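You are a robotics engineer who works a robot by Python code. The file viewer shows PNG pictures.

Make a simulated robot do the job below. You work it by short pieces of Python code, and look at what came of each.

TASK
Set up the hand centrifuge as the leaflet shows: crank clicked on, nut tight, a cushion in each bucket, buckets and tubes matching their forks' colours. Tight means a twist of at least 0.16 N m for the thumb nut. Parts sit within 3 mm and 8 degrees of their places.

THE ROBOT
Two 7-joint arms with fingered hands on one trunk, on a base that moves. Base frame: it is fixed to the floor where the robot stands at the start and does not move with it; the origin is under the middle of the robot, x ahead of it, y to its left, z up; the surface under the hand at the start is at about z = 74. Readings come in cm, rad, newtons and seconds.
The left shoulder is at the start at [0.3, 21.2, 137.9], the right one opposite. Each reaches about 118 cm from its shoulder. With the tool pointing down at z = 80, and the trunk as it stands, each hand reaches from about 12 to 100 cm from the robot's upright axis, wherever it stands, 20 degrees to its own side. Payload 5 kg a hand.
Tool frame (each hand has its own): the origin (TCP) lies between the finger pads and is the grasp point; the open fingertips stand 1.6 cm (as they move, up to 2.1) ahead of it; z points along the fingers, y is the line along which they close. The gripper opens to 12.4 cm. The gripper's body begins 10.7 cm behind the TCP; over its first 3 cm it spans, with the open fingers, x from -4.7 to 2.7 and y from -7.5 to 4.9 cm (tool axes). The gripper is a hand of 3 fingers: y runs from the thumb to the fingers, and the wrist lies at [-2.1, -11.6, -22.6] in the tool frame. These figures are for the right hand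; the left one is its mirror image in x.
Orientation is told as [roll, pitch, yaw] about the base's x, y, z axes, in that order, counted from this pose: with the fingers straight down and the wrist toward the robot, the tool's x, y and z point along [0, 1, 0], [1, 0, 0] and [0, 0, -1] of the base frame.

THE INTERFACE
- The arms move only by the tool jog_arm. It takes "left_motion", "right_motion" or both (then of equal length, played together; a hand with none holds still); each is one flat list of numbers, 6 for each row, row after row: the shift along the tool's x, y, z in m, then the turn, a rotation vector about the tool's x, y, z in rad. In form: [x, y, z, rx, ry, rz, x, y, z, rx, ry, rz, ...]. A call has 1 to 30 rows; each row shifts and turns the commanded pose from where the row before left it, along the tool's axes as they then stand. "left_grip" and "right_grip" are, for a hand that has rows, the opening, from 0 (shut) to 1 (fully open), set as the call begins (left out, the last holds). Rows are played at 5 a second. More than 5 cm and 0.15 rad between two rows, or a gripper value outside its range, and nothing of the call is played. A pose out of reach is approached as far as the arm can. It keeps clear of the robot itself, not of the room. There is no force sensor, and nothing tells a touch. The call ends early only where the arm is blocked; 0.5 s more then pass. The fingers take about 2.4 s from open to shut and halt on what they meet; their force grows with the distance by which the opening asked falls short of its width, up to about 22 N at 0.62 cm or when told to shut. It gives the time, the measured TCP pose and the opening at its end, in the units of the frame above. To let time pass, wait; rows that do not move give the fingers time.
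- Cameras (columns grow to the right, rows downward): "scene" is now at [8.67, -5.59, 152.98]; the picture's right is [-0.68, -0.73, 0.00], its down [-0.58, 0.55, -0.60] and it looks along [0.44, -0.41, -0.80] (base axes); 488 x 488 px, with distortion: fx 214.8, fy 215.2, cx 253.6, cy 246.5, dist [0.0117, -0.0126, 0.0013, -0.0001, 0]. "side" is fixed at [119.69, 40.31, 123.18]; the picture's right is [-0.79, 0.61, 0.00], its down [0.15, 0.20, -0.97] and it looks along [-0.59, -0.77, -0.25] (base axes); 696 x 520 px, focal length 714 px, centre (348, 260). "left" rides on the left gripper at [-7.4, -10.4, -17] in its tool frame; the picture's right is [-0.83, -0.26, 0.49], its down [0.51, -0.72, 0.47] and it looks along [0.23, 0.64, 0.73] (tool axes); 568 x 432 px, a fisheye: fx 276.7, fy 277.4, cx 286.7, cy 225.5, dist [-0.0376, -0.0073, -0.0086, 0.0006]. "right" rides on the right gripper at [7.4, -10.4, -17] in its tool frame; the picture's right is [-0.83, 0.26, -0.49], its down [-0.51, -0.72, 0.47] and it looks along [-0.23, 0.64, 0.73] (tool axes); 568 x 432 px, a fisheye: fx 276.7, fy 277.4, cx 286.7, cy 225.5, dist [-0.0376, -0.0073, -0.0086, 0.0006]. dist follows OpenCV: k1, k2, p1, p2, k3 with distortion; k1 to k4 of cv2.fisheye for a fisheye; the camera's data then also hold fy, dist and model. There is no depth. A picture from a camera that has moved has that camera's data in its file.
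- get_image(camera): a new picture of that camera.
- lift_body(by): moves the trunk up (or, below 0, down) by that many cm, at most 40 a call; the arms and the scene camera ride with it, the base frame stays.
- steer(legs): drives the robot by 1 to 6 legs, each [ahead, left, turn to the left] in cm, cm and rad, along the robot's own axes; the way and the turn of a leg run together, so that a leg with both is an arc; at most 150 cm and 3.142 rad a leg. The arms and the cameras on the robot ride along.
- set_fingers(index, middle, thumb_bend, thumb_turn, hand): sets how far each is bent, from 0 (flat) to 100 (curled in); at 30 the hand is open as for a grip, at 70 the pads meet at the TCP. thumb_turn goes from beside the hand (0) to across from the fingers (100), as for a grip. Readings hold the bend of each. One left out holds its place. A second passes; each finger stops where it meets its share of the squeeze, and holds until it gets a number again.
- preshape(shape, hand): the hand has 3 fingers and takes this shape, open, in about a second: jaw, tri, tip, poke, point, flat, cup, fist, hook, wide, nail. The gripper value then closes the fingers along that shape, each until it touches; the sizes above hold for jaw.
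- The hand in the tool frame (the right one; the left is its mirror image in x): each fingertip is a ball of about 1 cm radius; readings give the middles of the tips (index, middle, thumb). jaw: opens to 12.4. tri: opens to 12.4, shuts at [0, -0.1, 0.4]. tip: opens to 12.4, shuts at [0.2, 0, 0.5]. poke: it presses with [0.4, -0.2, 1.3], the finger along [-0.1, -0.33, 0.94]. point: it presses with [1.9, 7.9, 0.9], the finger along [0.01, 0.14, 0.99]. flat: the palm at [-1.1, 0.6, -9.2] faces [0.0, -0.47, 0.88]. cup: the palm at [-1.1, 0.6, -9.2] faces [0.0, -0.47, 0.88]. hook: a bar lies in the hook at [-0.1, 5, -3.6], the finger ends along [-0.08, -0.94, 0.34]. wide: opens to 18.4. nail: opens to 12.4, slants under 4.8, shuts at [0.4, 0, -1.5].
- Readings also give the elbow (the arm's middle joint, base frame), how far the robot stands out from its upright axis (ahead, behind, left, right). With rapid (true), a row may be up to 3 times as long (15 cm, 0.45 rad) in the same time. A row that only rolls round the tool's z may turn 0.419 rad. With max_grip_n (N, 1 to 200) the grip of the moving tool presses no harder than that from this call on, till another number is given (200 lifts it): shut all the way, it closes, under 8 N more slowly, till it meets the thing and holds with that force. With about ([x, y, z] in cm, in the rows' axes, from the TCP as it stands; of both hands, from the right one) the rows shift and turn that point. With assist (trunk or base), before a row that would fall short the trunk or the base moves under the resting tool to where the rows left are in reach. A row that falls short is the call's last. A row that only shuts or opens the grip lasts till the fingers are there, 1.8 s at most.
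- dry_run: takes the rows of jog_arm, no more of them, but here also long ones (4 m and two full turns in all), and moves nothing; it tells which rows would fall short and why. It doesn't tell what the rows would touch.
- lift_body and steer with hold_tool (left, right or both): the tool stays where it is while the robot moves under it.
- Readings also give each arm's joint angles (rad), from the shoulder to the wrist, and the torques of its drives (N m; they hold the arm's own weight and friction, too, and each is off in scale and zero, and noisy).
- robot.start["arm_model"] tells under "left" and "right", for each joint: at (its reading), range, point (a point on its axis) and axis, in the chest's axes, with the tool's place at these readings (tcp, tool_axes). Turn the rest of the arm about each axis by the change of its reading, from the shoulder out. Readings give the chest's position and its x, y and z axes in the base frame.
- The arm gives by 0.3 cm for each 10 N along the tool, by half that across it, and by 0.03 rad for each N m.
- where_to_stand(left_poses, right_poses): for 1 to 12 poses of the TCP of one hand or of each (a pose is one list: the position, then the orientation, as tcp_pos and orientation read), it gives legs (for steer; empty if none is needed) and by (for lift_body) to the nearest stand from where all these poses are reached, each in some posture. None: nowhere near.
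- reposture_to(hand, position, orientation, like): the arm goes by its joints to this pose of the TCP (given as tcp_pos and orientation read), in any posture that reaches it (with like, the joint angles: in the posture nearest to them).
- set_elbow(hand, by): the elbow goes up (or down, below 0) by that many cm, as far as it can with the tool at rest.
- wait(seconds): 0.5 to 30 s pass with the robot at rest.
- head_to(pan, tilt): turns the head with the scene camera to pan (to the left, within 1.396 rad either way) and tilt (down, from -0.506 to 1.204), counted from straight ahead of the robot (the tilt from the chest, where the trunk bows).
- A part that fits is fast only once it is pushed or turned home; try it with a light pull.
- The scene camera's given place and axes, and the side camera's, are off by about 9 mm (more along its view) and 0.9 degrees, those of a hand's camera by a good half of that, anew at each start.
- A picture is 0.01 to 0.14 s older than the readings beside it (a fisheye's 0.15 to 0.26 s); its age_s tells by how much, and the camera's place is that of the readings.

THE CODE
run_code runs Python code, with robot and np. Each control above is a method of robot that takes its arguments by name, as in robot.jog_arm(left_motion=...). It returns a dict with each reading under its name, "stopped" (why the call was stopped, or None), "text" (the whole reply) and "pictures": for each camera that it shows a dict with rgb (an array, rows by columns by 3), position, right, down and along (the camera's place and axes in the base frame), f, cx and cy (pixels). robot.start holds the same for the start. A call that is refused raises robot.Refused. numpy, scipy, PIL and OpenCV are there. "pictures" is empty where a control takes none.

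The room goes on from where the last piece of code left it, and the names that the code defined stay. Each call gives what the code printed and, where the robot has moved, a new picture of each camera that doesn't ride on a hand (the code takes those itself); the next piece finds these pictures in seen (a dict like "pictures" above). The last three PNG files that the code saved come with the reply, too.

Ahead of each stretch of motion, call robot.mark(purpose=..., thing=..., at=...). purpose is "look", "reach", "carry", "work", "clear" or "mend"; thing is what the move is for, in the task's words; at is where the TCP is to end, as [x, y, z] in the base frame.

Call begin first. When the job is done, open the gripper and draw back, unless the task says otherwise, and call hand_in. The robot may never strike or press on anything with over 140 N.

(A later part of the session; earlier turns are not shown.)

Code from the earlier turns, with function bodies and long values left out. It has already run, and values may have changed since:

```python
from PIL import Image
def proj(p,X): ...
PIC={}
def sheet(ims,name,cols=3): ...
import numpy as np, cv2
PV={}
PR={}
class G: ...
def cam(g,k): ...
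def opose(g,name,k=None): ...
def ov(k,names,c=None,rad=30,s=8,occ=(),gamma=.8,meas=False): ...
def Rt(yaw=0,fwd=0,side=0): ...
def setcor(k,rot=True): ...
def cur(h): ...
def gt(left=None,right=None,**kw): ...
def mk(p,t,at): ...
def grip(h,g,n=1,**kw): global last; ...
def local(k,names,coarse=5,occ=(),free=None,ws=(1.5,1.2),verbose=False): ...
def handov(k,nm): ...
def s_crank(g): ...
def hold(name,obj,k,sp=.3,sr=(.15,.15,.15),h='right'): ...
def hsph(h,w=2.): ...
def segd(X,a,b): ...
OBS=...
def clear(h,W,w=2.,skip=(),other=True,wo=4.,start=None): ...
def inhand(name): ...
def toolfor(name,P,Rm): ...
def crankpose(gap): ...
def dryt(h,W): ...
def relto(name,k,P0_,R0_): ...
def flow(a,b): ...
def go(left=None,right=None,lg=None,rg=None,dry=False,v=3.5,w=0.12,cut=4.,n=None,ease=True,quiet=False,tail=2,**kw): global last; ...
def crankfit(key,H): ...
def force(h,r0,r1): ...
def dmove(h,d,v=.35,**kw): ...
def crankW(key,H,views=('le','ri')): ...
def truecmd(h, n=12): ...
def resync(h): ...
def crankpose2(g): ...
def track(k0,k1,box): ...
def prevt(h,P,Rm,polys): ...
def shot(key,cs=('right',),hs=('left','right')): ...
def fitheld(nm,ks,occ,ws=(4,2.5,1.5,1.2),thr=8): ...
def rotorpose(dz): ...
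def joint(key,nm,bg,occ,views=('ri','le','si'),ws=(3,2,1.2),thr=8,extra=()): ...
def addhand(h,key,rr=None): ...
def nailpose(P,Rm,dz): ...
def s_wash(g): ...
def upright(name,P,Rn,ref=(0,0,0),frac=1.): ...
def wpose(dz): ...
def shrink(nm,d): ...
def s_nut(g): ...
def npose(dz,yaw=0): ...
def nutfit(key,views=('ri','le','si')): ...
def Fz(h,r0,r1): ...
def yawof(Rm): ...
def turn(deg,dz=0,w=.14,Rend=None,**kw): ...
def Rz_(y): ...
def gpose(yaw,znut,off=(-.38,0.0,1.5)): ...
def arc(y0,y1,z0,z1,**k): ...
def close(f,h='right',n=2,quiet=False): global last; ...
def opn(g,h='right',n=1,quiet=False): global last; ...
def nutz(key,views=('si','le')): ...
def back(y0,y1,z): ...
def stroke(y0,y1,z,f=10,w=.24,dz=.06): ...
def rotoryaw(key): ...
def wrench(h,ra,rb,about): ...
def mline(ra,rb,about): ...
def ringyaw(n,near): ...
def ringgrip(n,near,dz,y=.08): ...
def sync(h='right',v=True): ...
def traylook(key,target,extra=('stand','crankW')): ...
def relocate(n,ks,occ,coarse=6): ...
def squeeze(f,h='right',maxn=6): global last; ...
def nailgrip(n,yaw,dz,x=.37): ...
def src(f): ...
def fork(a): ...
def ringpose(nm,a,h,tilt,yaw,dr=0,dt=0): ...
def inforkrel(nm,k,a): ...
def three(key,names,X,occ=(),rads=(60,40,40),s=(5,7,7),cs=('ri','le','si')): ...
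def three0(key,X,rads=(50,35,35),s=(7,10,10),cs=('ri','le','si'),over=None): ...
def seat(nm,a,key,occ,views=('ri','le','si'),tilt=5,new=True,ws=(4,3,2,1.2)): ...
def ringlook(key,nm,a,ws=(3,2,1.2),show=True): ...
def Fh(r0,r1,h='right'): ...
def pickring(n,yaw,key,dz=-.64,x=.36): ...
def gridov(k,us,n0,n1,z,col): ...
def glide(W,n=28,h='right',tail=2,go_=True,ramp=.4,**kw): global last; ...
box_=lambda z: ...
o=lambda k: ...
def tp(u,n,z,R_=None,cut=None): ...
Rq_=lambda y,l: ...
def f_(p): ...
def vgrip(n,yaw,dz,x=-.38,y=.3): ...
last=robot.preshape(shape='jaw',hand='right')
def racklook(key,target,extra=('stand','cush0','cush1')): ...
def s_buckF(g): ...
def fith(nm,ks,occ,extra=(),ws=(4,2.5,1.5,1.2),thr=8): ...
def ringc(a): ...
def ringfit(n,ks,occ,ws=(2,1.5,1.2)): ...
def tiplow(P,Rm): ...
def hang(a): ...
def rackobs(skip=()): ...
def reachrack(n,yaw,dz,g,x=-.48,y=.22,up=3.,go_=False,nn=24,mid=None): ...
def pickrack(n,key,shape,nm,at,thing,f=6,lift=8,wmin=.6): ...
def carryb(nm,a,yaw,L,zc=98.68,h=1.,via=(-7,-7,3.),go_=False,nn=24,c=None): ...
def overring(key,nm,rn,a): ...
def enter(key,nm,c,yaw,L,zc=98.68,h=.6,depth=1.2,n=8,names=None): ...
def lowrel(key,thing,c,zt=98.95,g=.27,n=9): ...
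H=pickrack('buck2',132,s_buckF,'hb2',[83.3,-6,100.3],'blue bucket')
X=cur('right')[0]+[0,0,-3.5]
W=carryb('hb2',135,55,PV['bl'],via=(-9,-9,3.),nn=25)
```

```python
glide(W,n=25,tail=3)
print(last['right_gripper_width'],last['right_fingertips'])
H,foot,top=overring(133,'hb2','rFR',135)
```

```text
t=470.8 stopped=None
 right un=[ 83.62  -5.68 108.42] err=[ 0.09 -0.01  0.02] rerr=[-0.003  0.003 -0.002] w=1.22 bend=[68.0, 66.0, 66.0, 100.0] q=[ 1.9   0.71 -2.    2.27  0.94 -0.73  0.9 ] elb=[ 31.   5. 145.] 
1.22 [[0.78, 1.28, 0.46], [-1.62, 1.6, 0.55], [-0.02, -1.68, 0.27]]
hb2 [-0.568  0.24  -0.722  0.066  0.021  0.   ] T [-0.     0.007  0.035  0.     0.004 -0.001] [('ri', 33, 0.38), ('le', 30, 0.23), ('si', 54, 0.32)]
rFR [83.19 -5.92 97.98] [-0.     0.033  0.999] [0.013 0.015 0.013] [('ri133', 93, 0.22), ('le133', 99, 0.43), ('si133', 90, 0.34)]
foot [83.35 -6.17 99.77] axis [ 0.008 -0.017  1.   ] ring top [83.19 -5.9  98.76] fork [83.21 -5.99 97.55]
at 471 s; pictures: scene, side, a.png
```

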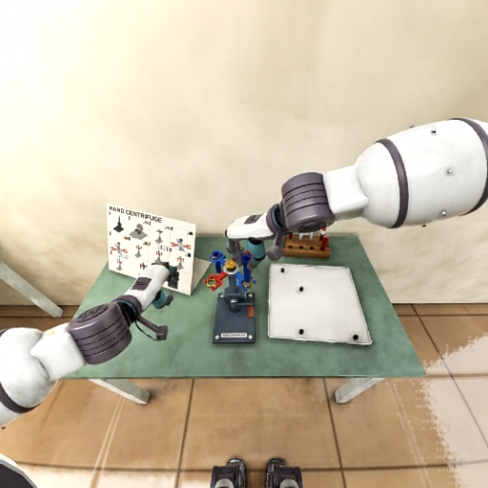

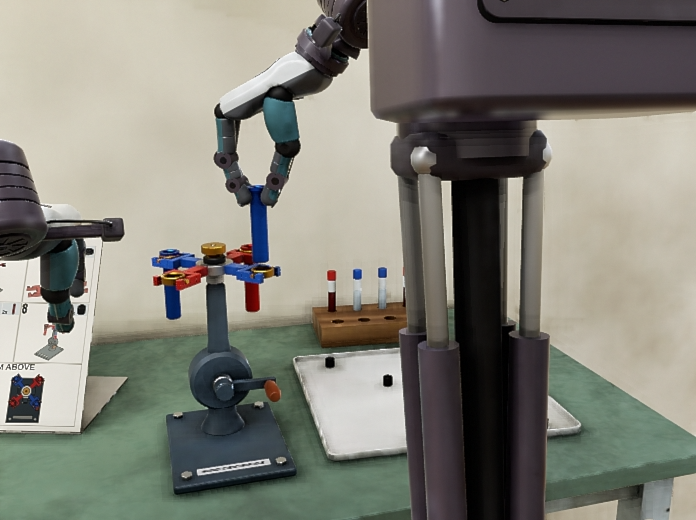

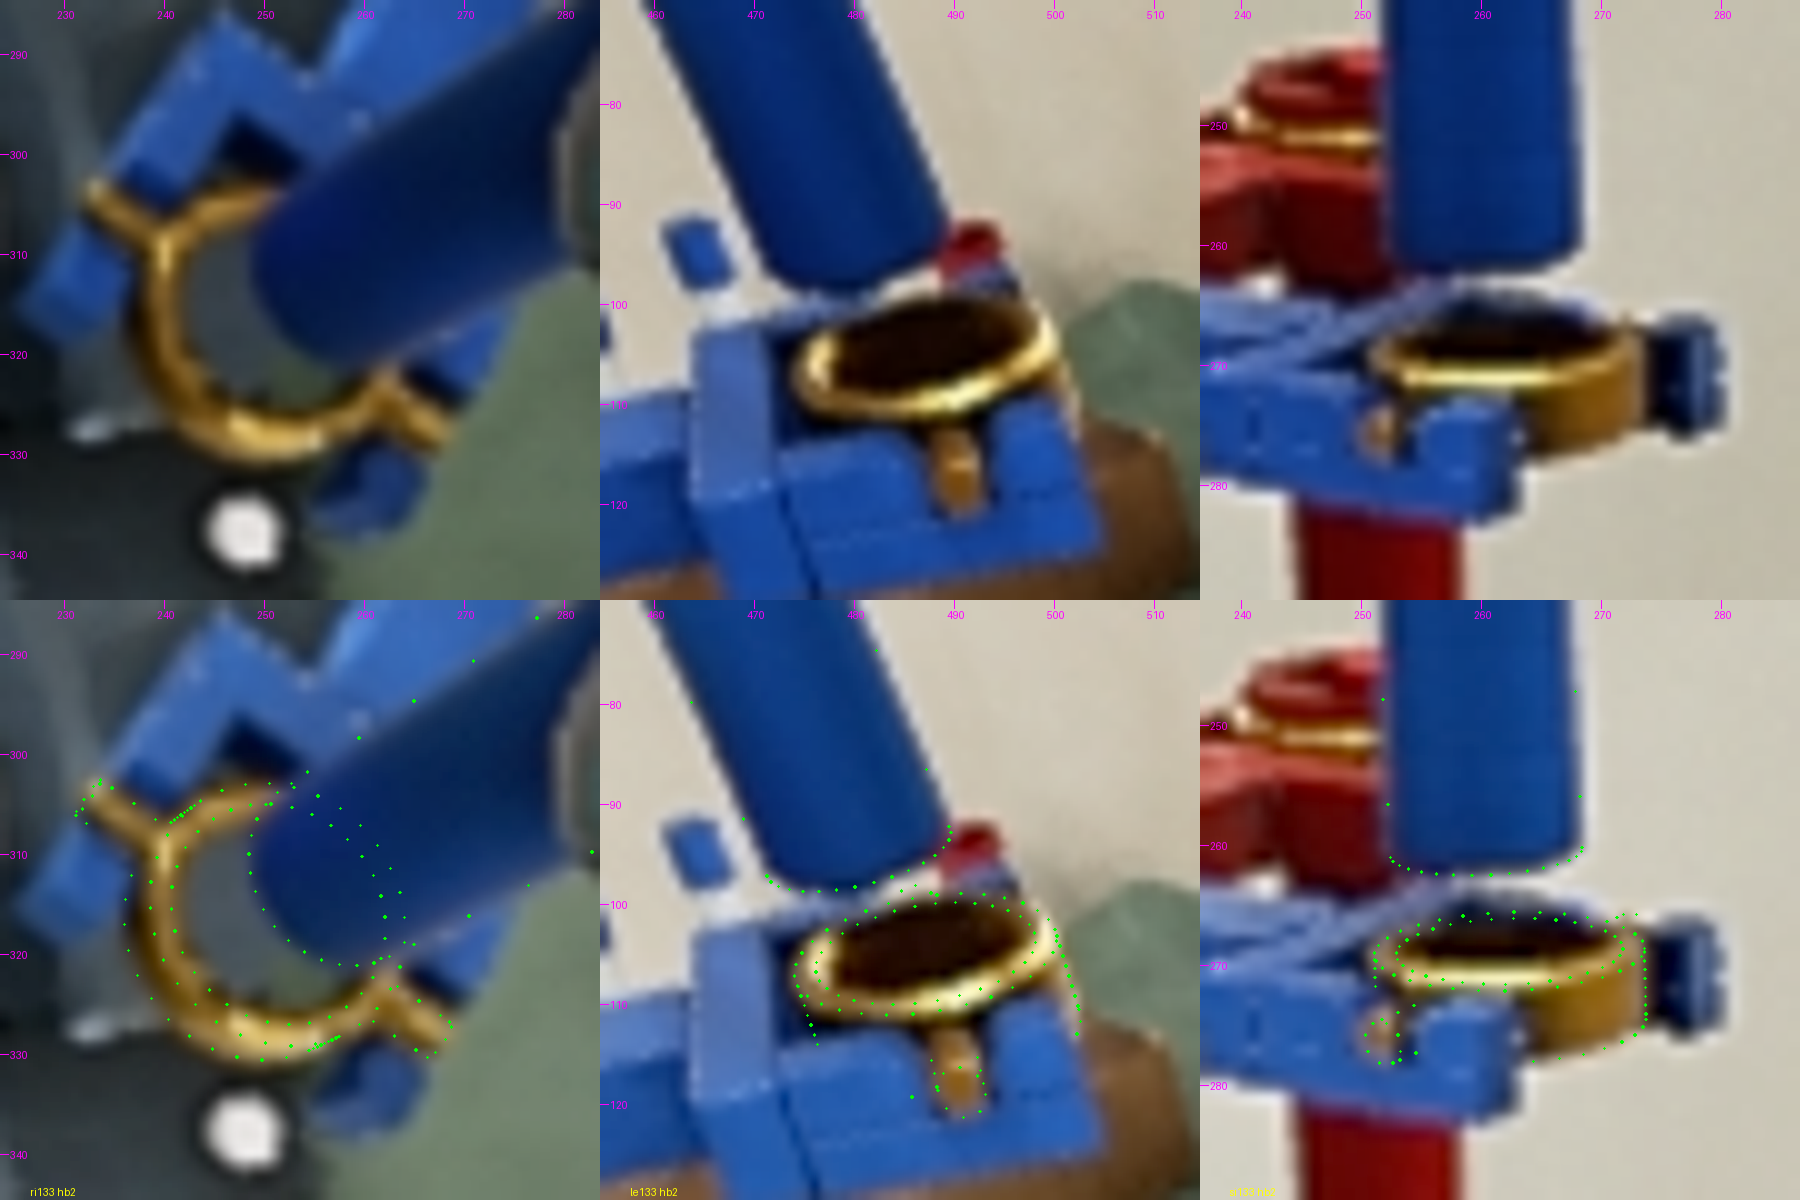

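```python
H=enter(134,'hb2',(83.19,-5.92),55,PV['bl'],h=.7)
```

```text
cor right [ 0.045 -0.084  0.02 ] [-0.003  0.005 -0.005]
t=472.9 stopped=None
 right un=[ 83.37  -5.44 106.16] err=[ 0.07 -0.17  0.06] rerr=[-0.002  0.003  0.002] w=1.22 bend=[68.0, 66.0, 66.0, 100.0] q=[ 1.85  0.72 -2.01  2.28  0.84 -0.73  0.93] elb=[ 30.   5. 143.] 
[-0.9  0.9  0.5] [[0.78, 1.28, 0.46], [-1.62, 1.6, 0.55], [-0.02, -1.68, 0.27]]
at 473 s; pictures: scene, side, a.png
```

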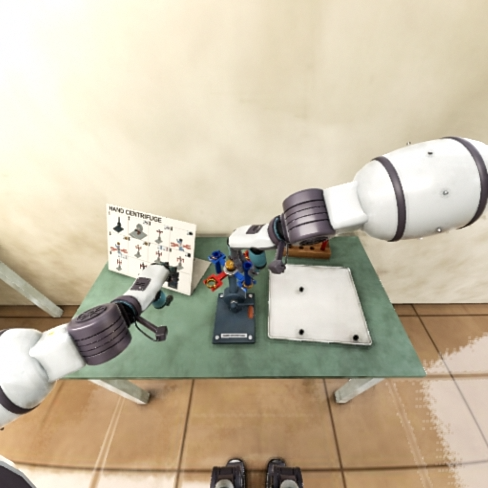

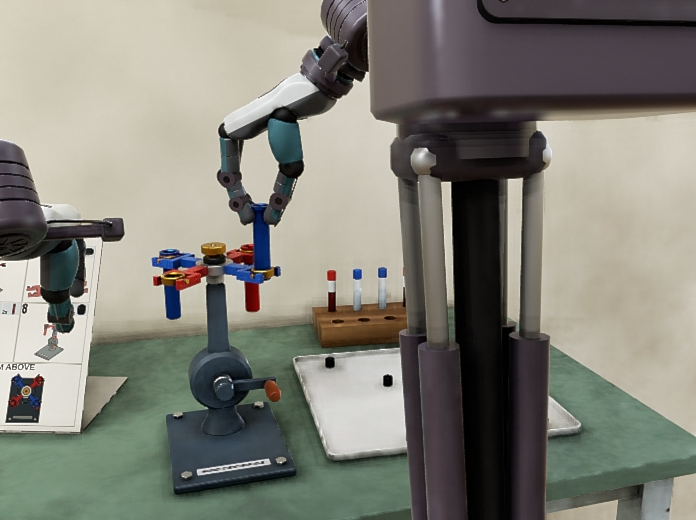

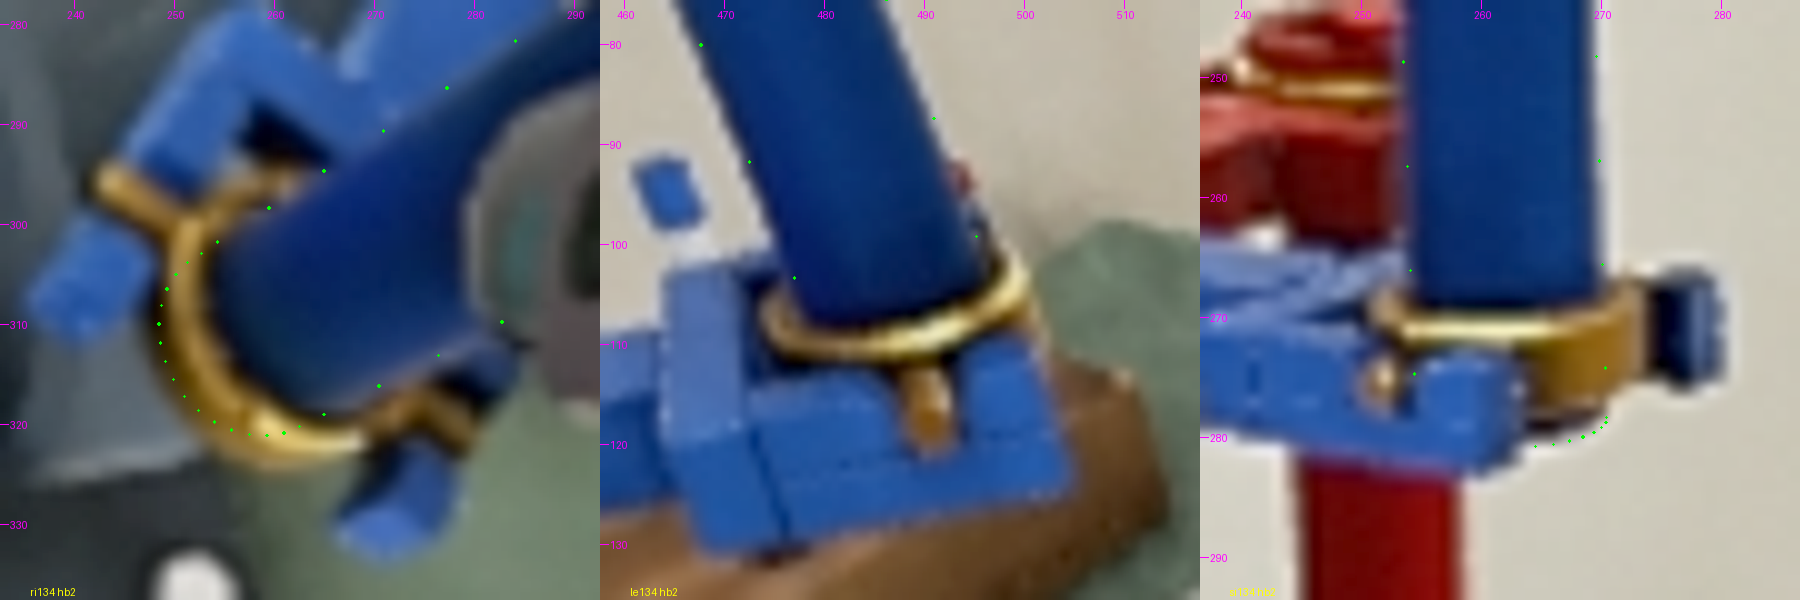

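```python
lowrel(135,'blue bucket',ringc(135),zt=98.9)
hang(135)
W=reachrack('buck3',28,-1.05,.30,x=-.42,y=.15,up=3.5,nn=26,mid=[(np.array([72.,-17,103]),Rt(44),8)])
clear('right',W[1:],w=3.7,start=W[0][:2])
```

```text
t=475.2 stopped=None
 right un=[ 83.41  -5.46 100.46] err=[ 0.11 -0.19  0.11] rerr=[-0.002  0.003  0.002] w=1.27 bend=[70.0, 66.0, 66.0, 100.0] q=[ 1.74  0.71 -2.02  2.24  0.7  -0.72  0.96] elb=[ 30.   4. 138.] 
dz 5.75 [-2.8  2.9  3. ] 1.27
t=476.6 stopped=None
 right un=[ 83.41  -5.45 100.47] err=[ 0.11 -0.18  0.12] rerr=[-0.002  0.003  0.002] w=3.24 bend=[59.0, 59.0, 60.0, 100.0] q=[ 1.74  0.71 -2.02  2.24  0.7  -0.72  0.96] elb=[ 30.   4. 138.] 
[[0.86, 2.57, 0.57], [-1.57, 2.69, 0.52], [0.01, -2.86, 0.39]]
sync [ 0.05 -0.05  0.02] [-0.001  0.     0.   ] 0.09
{'column': (2.6, 5, [83.0, -5.0, 100.0]), 'rack': (1.3, 6, [49.0, -39.0, 84.0]), 'rotor': (0.1, 5, [83.0, -5.0, 100.0]), 'hang': (1.0, 5, [83.0, -5.0, 100.0]), 'table': (7.9, 10, [49.0, -39.0, 84.0])}
max step [3.631 0.041] every row is in reach
{'column': (4.9, 0, [81.0, -8.0, 105.0]), 'rack': (1.3, 6, [49.0, -39.0, 84.0]), 'rotor': (4.6, 0, [81.0, -7.0, 105.0]), 'hang': (4.6, 0, [81.0, -8.0, 105.0]), 'table': (7.9, 10, [49.0, -39.0, 84.0])}
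at 477 s; pictures: scene, side, a.png
```

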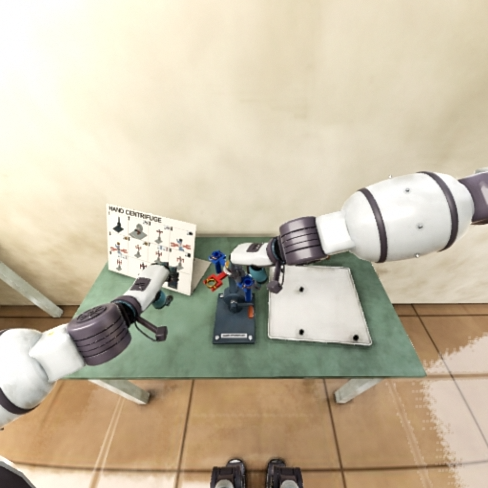

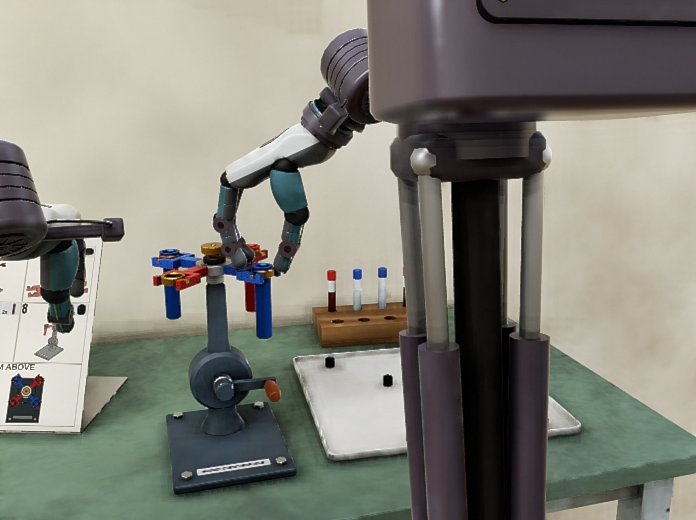

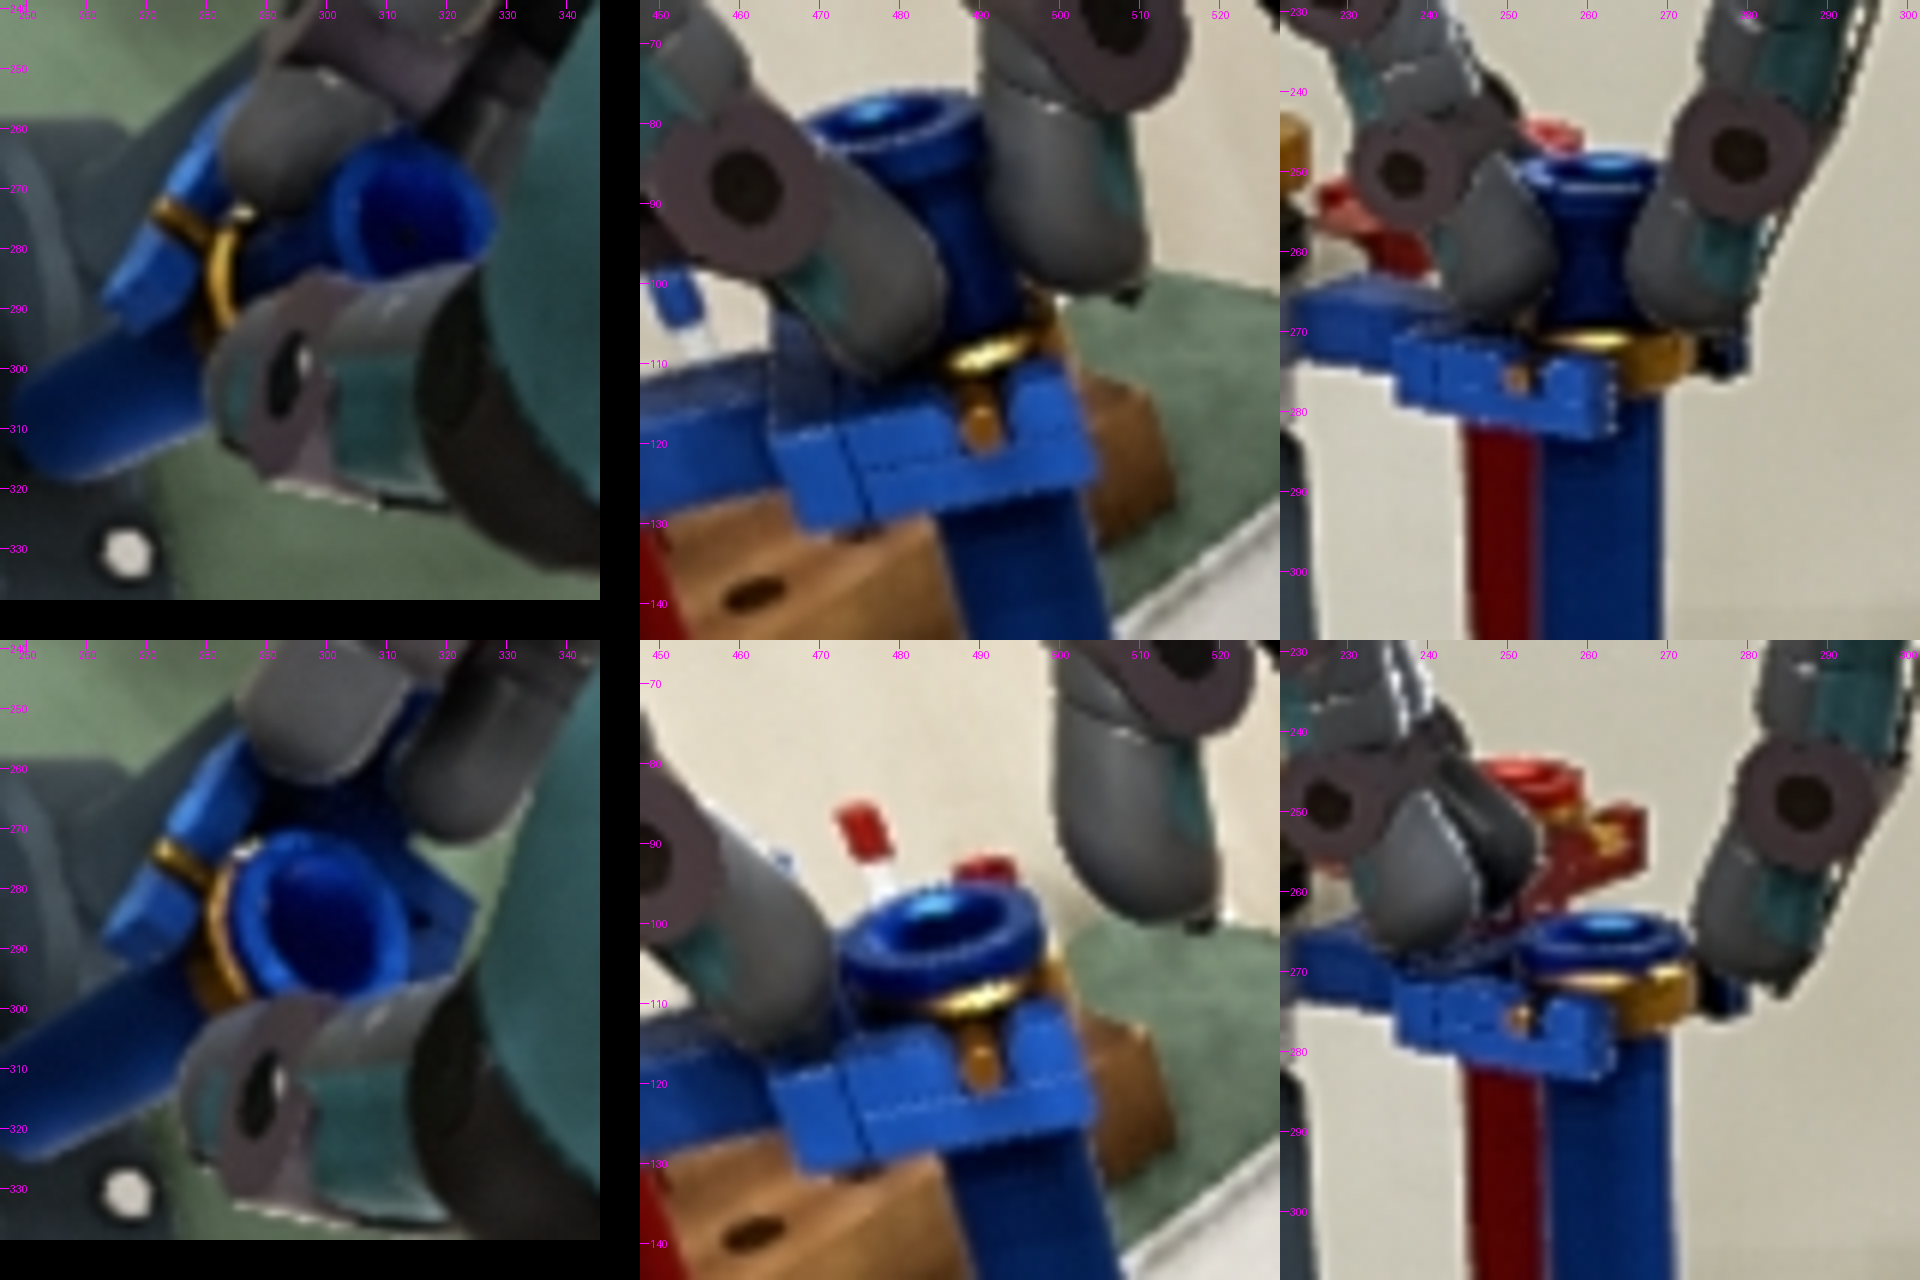

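```python
mk('reach','red bucket',W[-1][0])
glide(W,n=26,tail=3,rg=.30)
shot(137,('right','left','side'))
H=racklook(137,'buck3')
X=opose(G(),'buck3')[0]
sheet([ov('ri137',['buck3'],c=proj(cam(G(),'ri137'),X[None])[0],rad=50,s=7,occ=[H]),Image.fromarray(PIC['ri137']['rgb'])],'a.png',3);print(last['right_fingertips'])
```

```text
t=482.9 stopped=None
 right un=[ 49.31 -39.15  84.02] err=[-0.04  0.01  0.1 ] rerr=[0.001 0.002 0.   ] w=3.59 bend=[58.0, 58.0, 59.0, 100.0] q=[ 1.5   0.73 -1.99  1.15  1.77 -0.38 -0.16] elb=[ 30.   6. 129.] 
T [-0.047  0.023 -0.075  0.003  0.003 -0.002] {'buck3': [-0.47, 0.19, -0.61], 'tube2': [0.2, 8.25, -2.09], 'tube3': [-3.99, 5.52, -2.05]}
[[0.97, 2.72, 0.5], [-1.58, 2.89, 0.46], [0.04, -2.87, 0.32]]
at 483 s; pictures: scene, side, a.png
```

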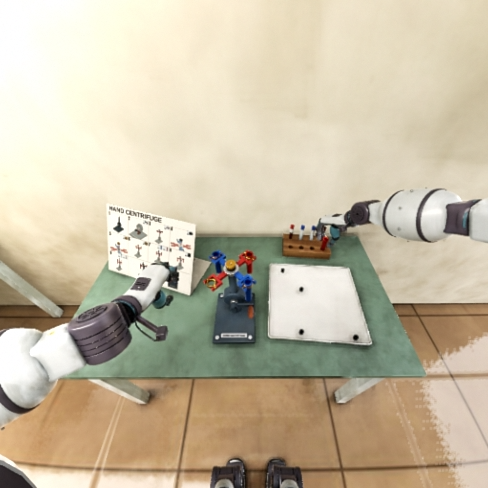

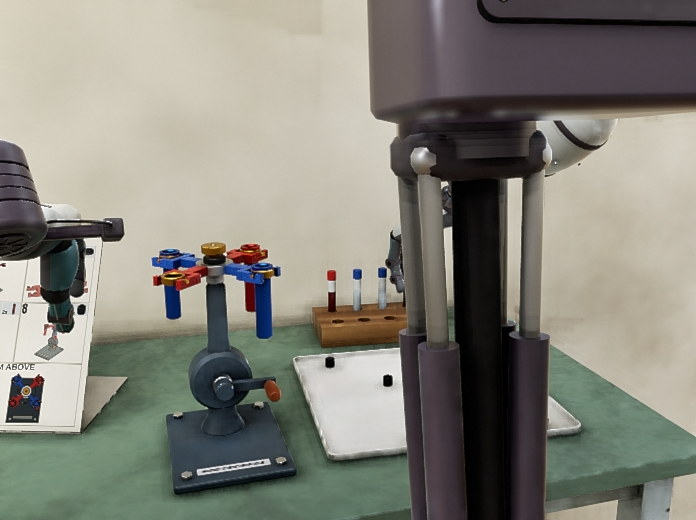

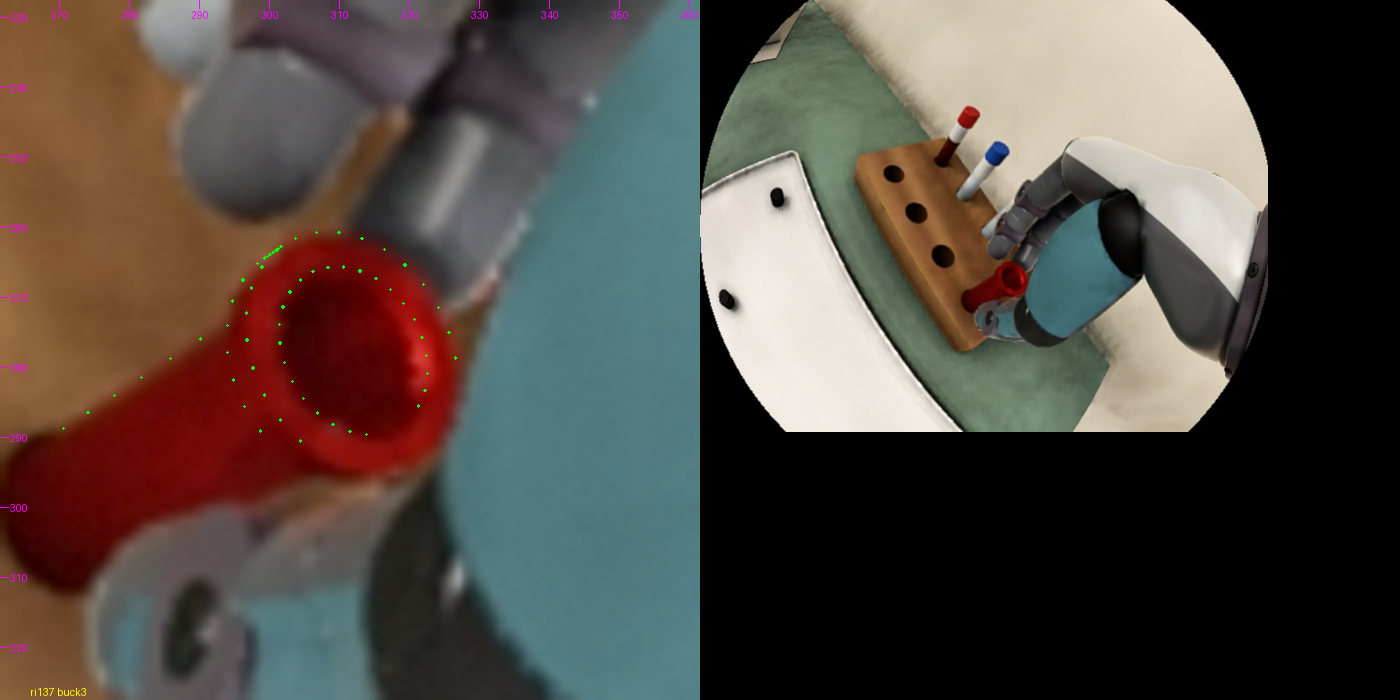

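```python
H=pickrack('buck3',138,s_buckF,'hb3',[94.1,-6,100.3],'red bucket')
PR['hb3.0']=(-.56,.1);PR['hb3.1']=(.2,.1);PR['hb3.3']=(.055,.02);PR['hb3.4']=(.028,.02)
fith('hb3',['ri138'],[H],ws=(4,3,2));fith('hb3',['ri138'],[],ws=(1.5,1.2))
X=cur('right')[0]+[0,0,-3.5]
sheet(three(138,['hb3'],X,occ=[],rads=(80,50,50),s=(4,6,6)),'a.png',3)
OBS['column']=[([88.7,-11.5,76],[88.7,-11.5,99.6],1.6),([88.2,-11.5,100.3],[89.1,-11.5,100.3],1.3)]
for yaw in(45,60,75):
    W=carryb('hb3',45,yaw,PV['bl'],via=(-14,-7,4.5),nn=27)
    clear('right',[(W[-1][0]-[0,0,8],W[-1][1])],w=3.4,start=W[-1])
```

```text
squeeze [1.3, 1.29] 485.2 [[0.79, 1.34, 0.51], [-1.75, 1.67, 0.37], [0.02, -1.66, 0.29]]
sync [ 0.    0.06 -0.03] [-0.001  0.001  0.001] 0.12
t=487.5 stopped=None
 right un=[ 49.45 -39.12  92.04] err=[ 0.1  -0.02  0.15] rerr=[ 0.002  0.002 -0.001] w=1.25 bend=[69.0, 66.0, 65.0, 100.0] q=[ 1.64  0.78 -2.03  1.27  1.73 -0.45 -0.06] elb=[ 28.   7. 135.] 
[[0.74, 1.16, 0.47], [-1.75, 1.67, 0.37], [0.02, -1.66, 0.29]]
hb3 [-0.466  0.192 -0.671  0.065 -0.005  0.   ] [0.039 0.06  0.069 0.006 0.004 0.   ] axis [ 0.001  0.059 -0.998] [] [('ri138', 41, 0.32)]
hb3 [-0.482  0.231 -0.595  0.067 -0.005  0.   ] [0.037 0.047 0.062 0.004 0.004 0.   ] axis [ 0.     0.061 -0.998] [] [('ri138', 67, 0.6)]
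{'column': (7.9, 5, [94.0, -6.0, 108.0]), 'rack': (5.6, 5, [49.0, -39.0, 92.0]), 'other': (6.9, 0, [94.0, -6.0, 109.0])}
max step [3.772 0.028] every row is in reach
foot {'rotor': 2.3, 'column': 1.3, 'hang': 4.7, 'rack': 5.0}
{'column': (4.4, 5, [94.0, -6.0, 101.0]), 'rotor': (0.3, 10, [94.0, -6.0, 100.0]), 'hang': (6.4, 5, [94.0, -6.0, 100.0]), 'other': (5.2, 3, [94.0, -6.0, 100.0])}
{'rack': (5.6, 5, [49.0, -39.0, 92.0]), 'other': (6.9, 0, [94.0, -6.0, 109.0])}
max step [3.732 0.05 ] every row is in reach
foot {'rotor': 2.3, 'column': 1.3, 'hang': 4.7, 'rack': 5.0}
{'column': (5.1, 5, [94.0, -6.0, 101.0]), 'rotor': (0.3, 10, [94.0, -6.0, 100.0]), 'hang': (6.4, 11, [94.0, -6.0, 100.0]), 'other': (4.9, 3, [94.0, -6.0, 100.0])}
{'rack': (5.6, 5, [49.0, -39.0, 92.0]), 'other': (7.1, 0, [94.0, -6.0, 108.0])}
max step [3.74  0.072] every row is in reach
foot {'rotor': 2.3, 'column': 1.3, 'hang': 4.7, 'rack': 5.0}
{'column': (4.4, 11, [94.0, -6.0, 100.0]), 'rotor': (0.2, 10, [94.0, -6.0, 100.0]), 'hang': (5.9, 11, [94.0, -6.0, 100.0]), 'other': (4.8, 3, [94.0, -6.0, 100.0])}
at 488 s; pictures: scene, side, a.png
```

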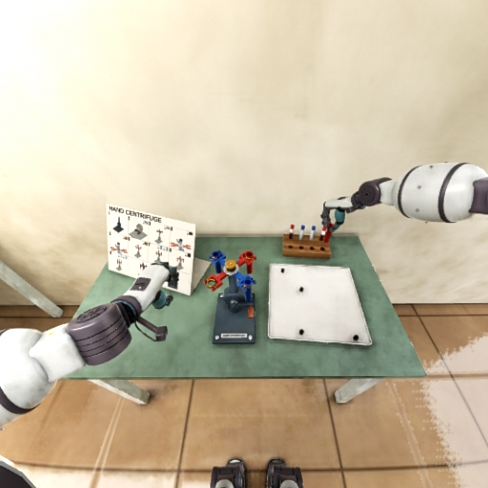

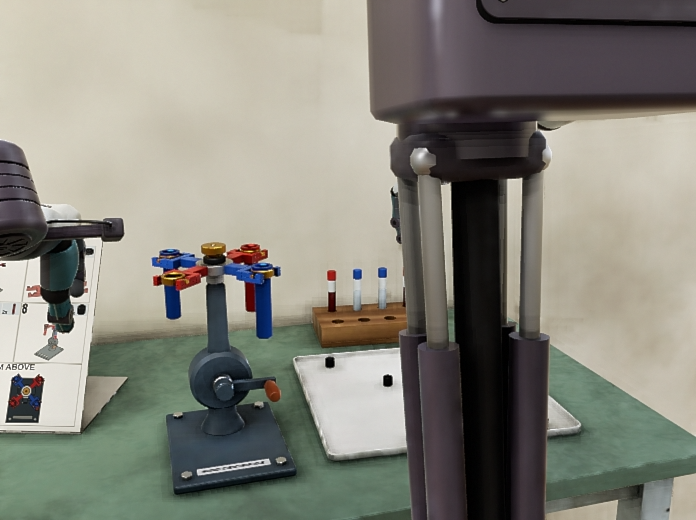

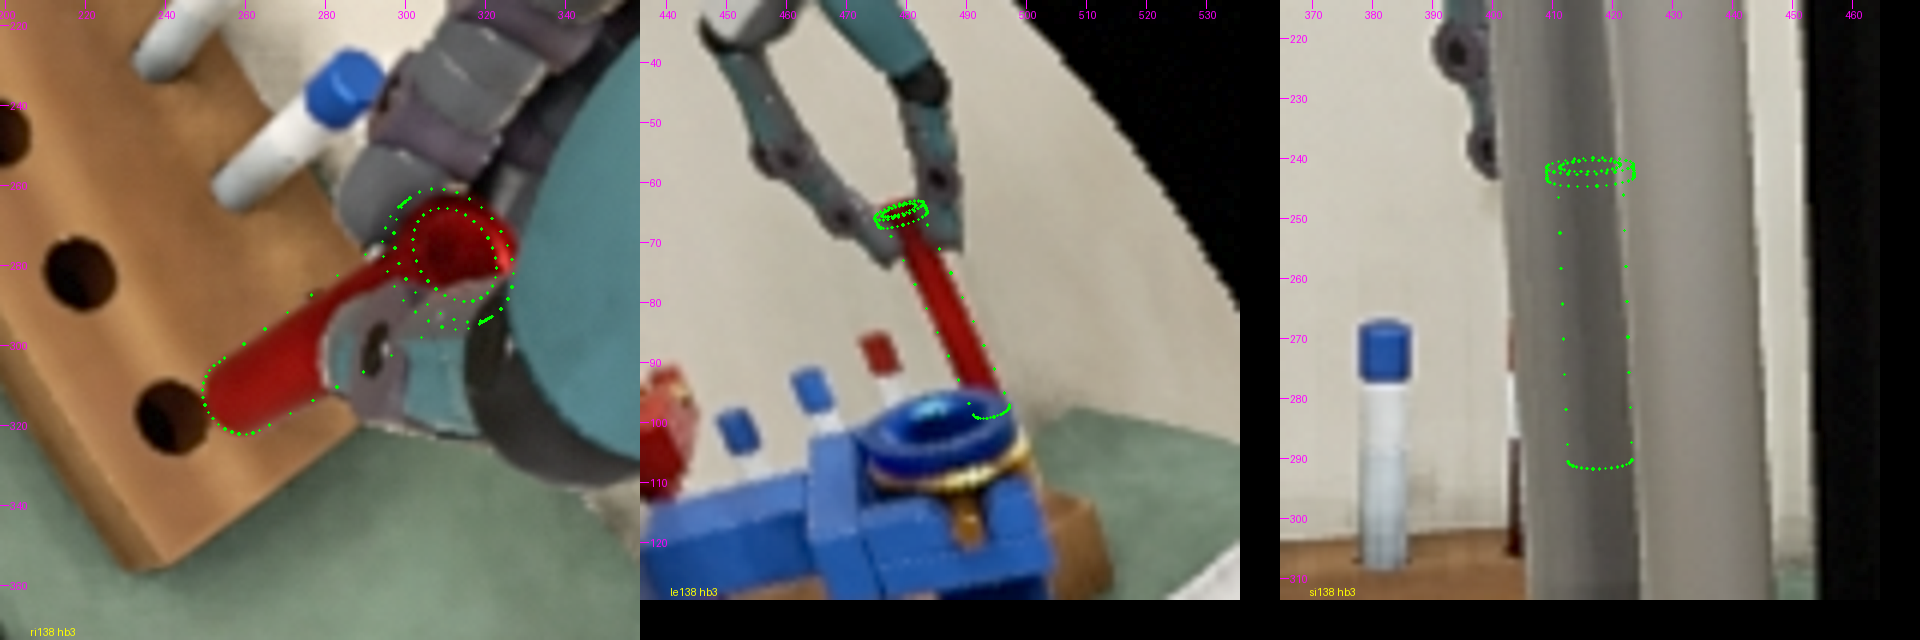

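```python
W=carryb('hb3',45,60,PV['bl'],via=(-13,-4.5,5.5),nn=27)
glide(W,n=27,tail=3)
print(last['right_gripper_width'],last['right_fingertips'])
PR['hb3.0']=(-.56,.3);PR['hb3.1']=(.2,.3);PR['hb3.3']=(.055,.1);PR['hb3.4']=(.028,.1)
H,foot,top=overring(139,'hb3','rFL',45)
```

```text
{'rack': (5.6, 5, [49.0, -39.0, 92.0]), 'other': (6.9, 0, [94.0, -6.0, 109.0])}
max step [3.762 0.048] every row is in reach
foot {'rotor': 2.4, 'column': 2.4, 'hang': 4.8, 'rack': 5.0}
t=493.6 stopped=None
 right un=[ 94.48  -5.6  108.67] err=[ 0.23 -0.12  0.12] rerr=[ 0.003 -0.003 -0.002] w=1.34 bend=[69.0, 65.0, 65.0, 100.0] q=[ 1.86  0.49 -1.93  2.16  0.96 -0.73  0.94] elb=[ 40.  -1. 144.] 
1.34 [[0.74, 1.16, 0.47], [-1.49, 1.73, 0.39], [0.02, -1.66, 0.29]]
hb3 [-0.635  0.246 -0.708  0.08   0.022  0.   ] T [-0.022  0.025 -0.009  0.     0.001  0.   ] [('ri', 35, 0.34), ('le', 38, 0.26), ('si', 50, 0.36)]
rFL [94.19 -6.03 97.93] [-0.021  0.027  0.999] [0.012 0.018 0.011] [('ri139', 77, 0.39), ('le139', 97, 0.42), ('si139', 104, 0.36)]
foot [94.26 -5.9  99.98] axis [-0.005 -0.029  1.   ] ring top [94.17 -6.01 98.71] fork [94.13 -6.04 97.54]
at 494 s; pictures: scene, side, a.png
```

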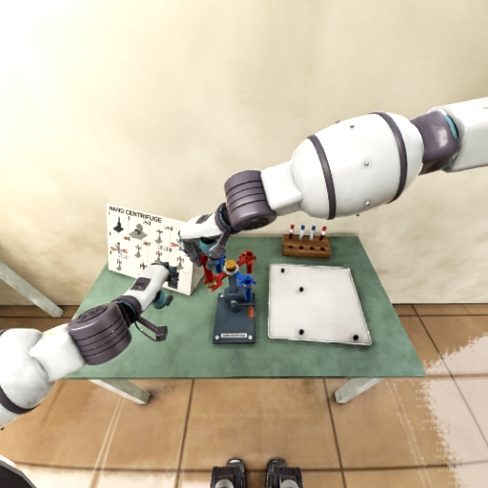

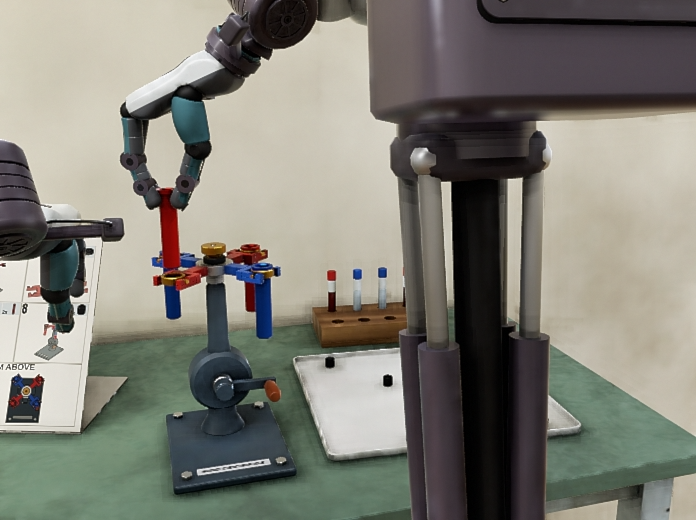

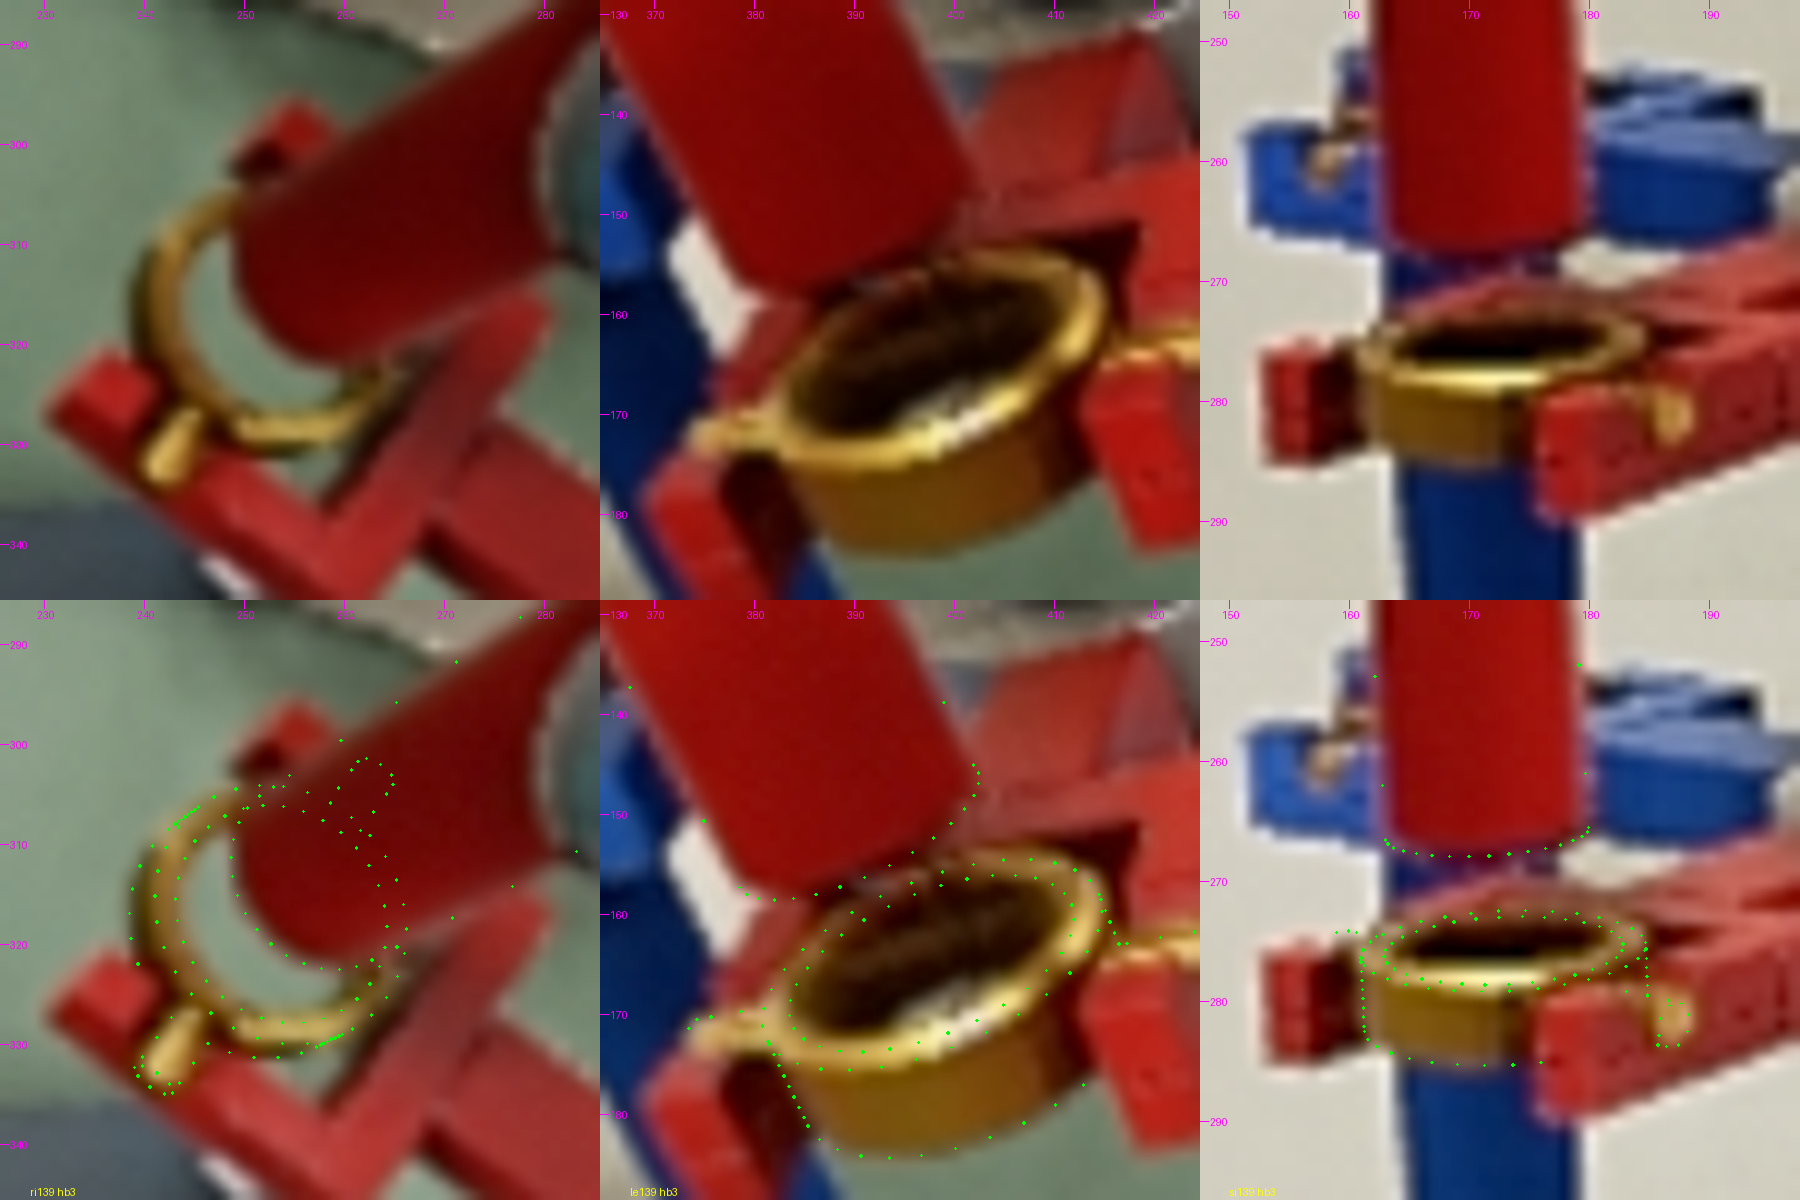

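```python
H=enter(140,'hb3',(94.16,-6.02),60,PV['bl'],h=.7)
```

```text
cor right [ 0.103 -0.042  0.088] [ 0.003 -0.002 -0.002]
t=495.7 stopped=None
 right un=[ 94.25  -5.37 106.06] err=[ 0.05 -0.02  0.02] rerr=[ 0.     0.001 -0.004] w=1.34 bend=[70.0, 66.0, 65.0, 100.0] q=[ 1.8   0.48 -1.93  2.17  0.85 -0.76  0.98] elb=[ 40.  -1. 142.] 
[-0.   0.8 -3.6] [[0.81, 0.98, 0.4], [-1.54, 1.57, 0.43], [0.04, -1.67, 0.29]]
at 496 s; pictures: scene, side, a.png
```

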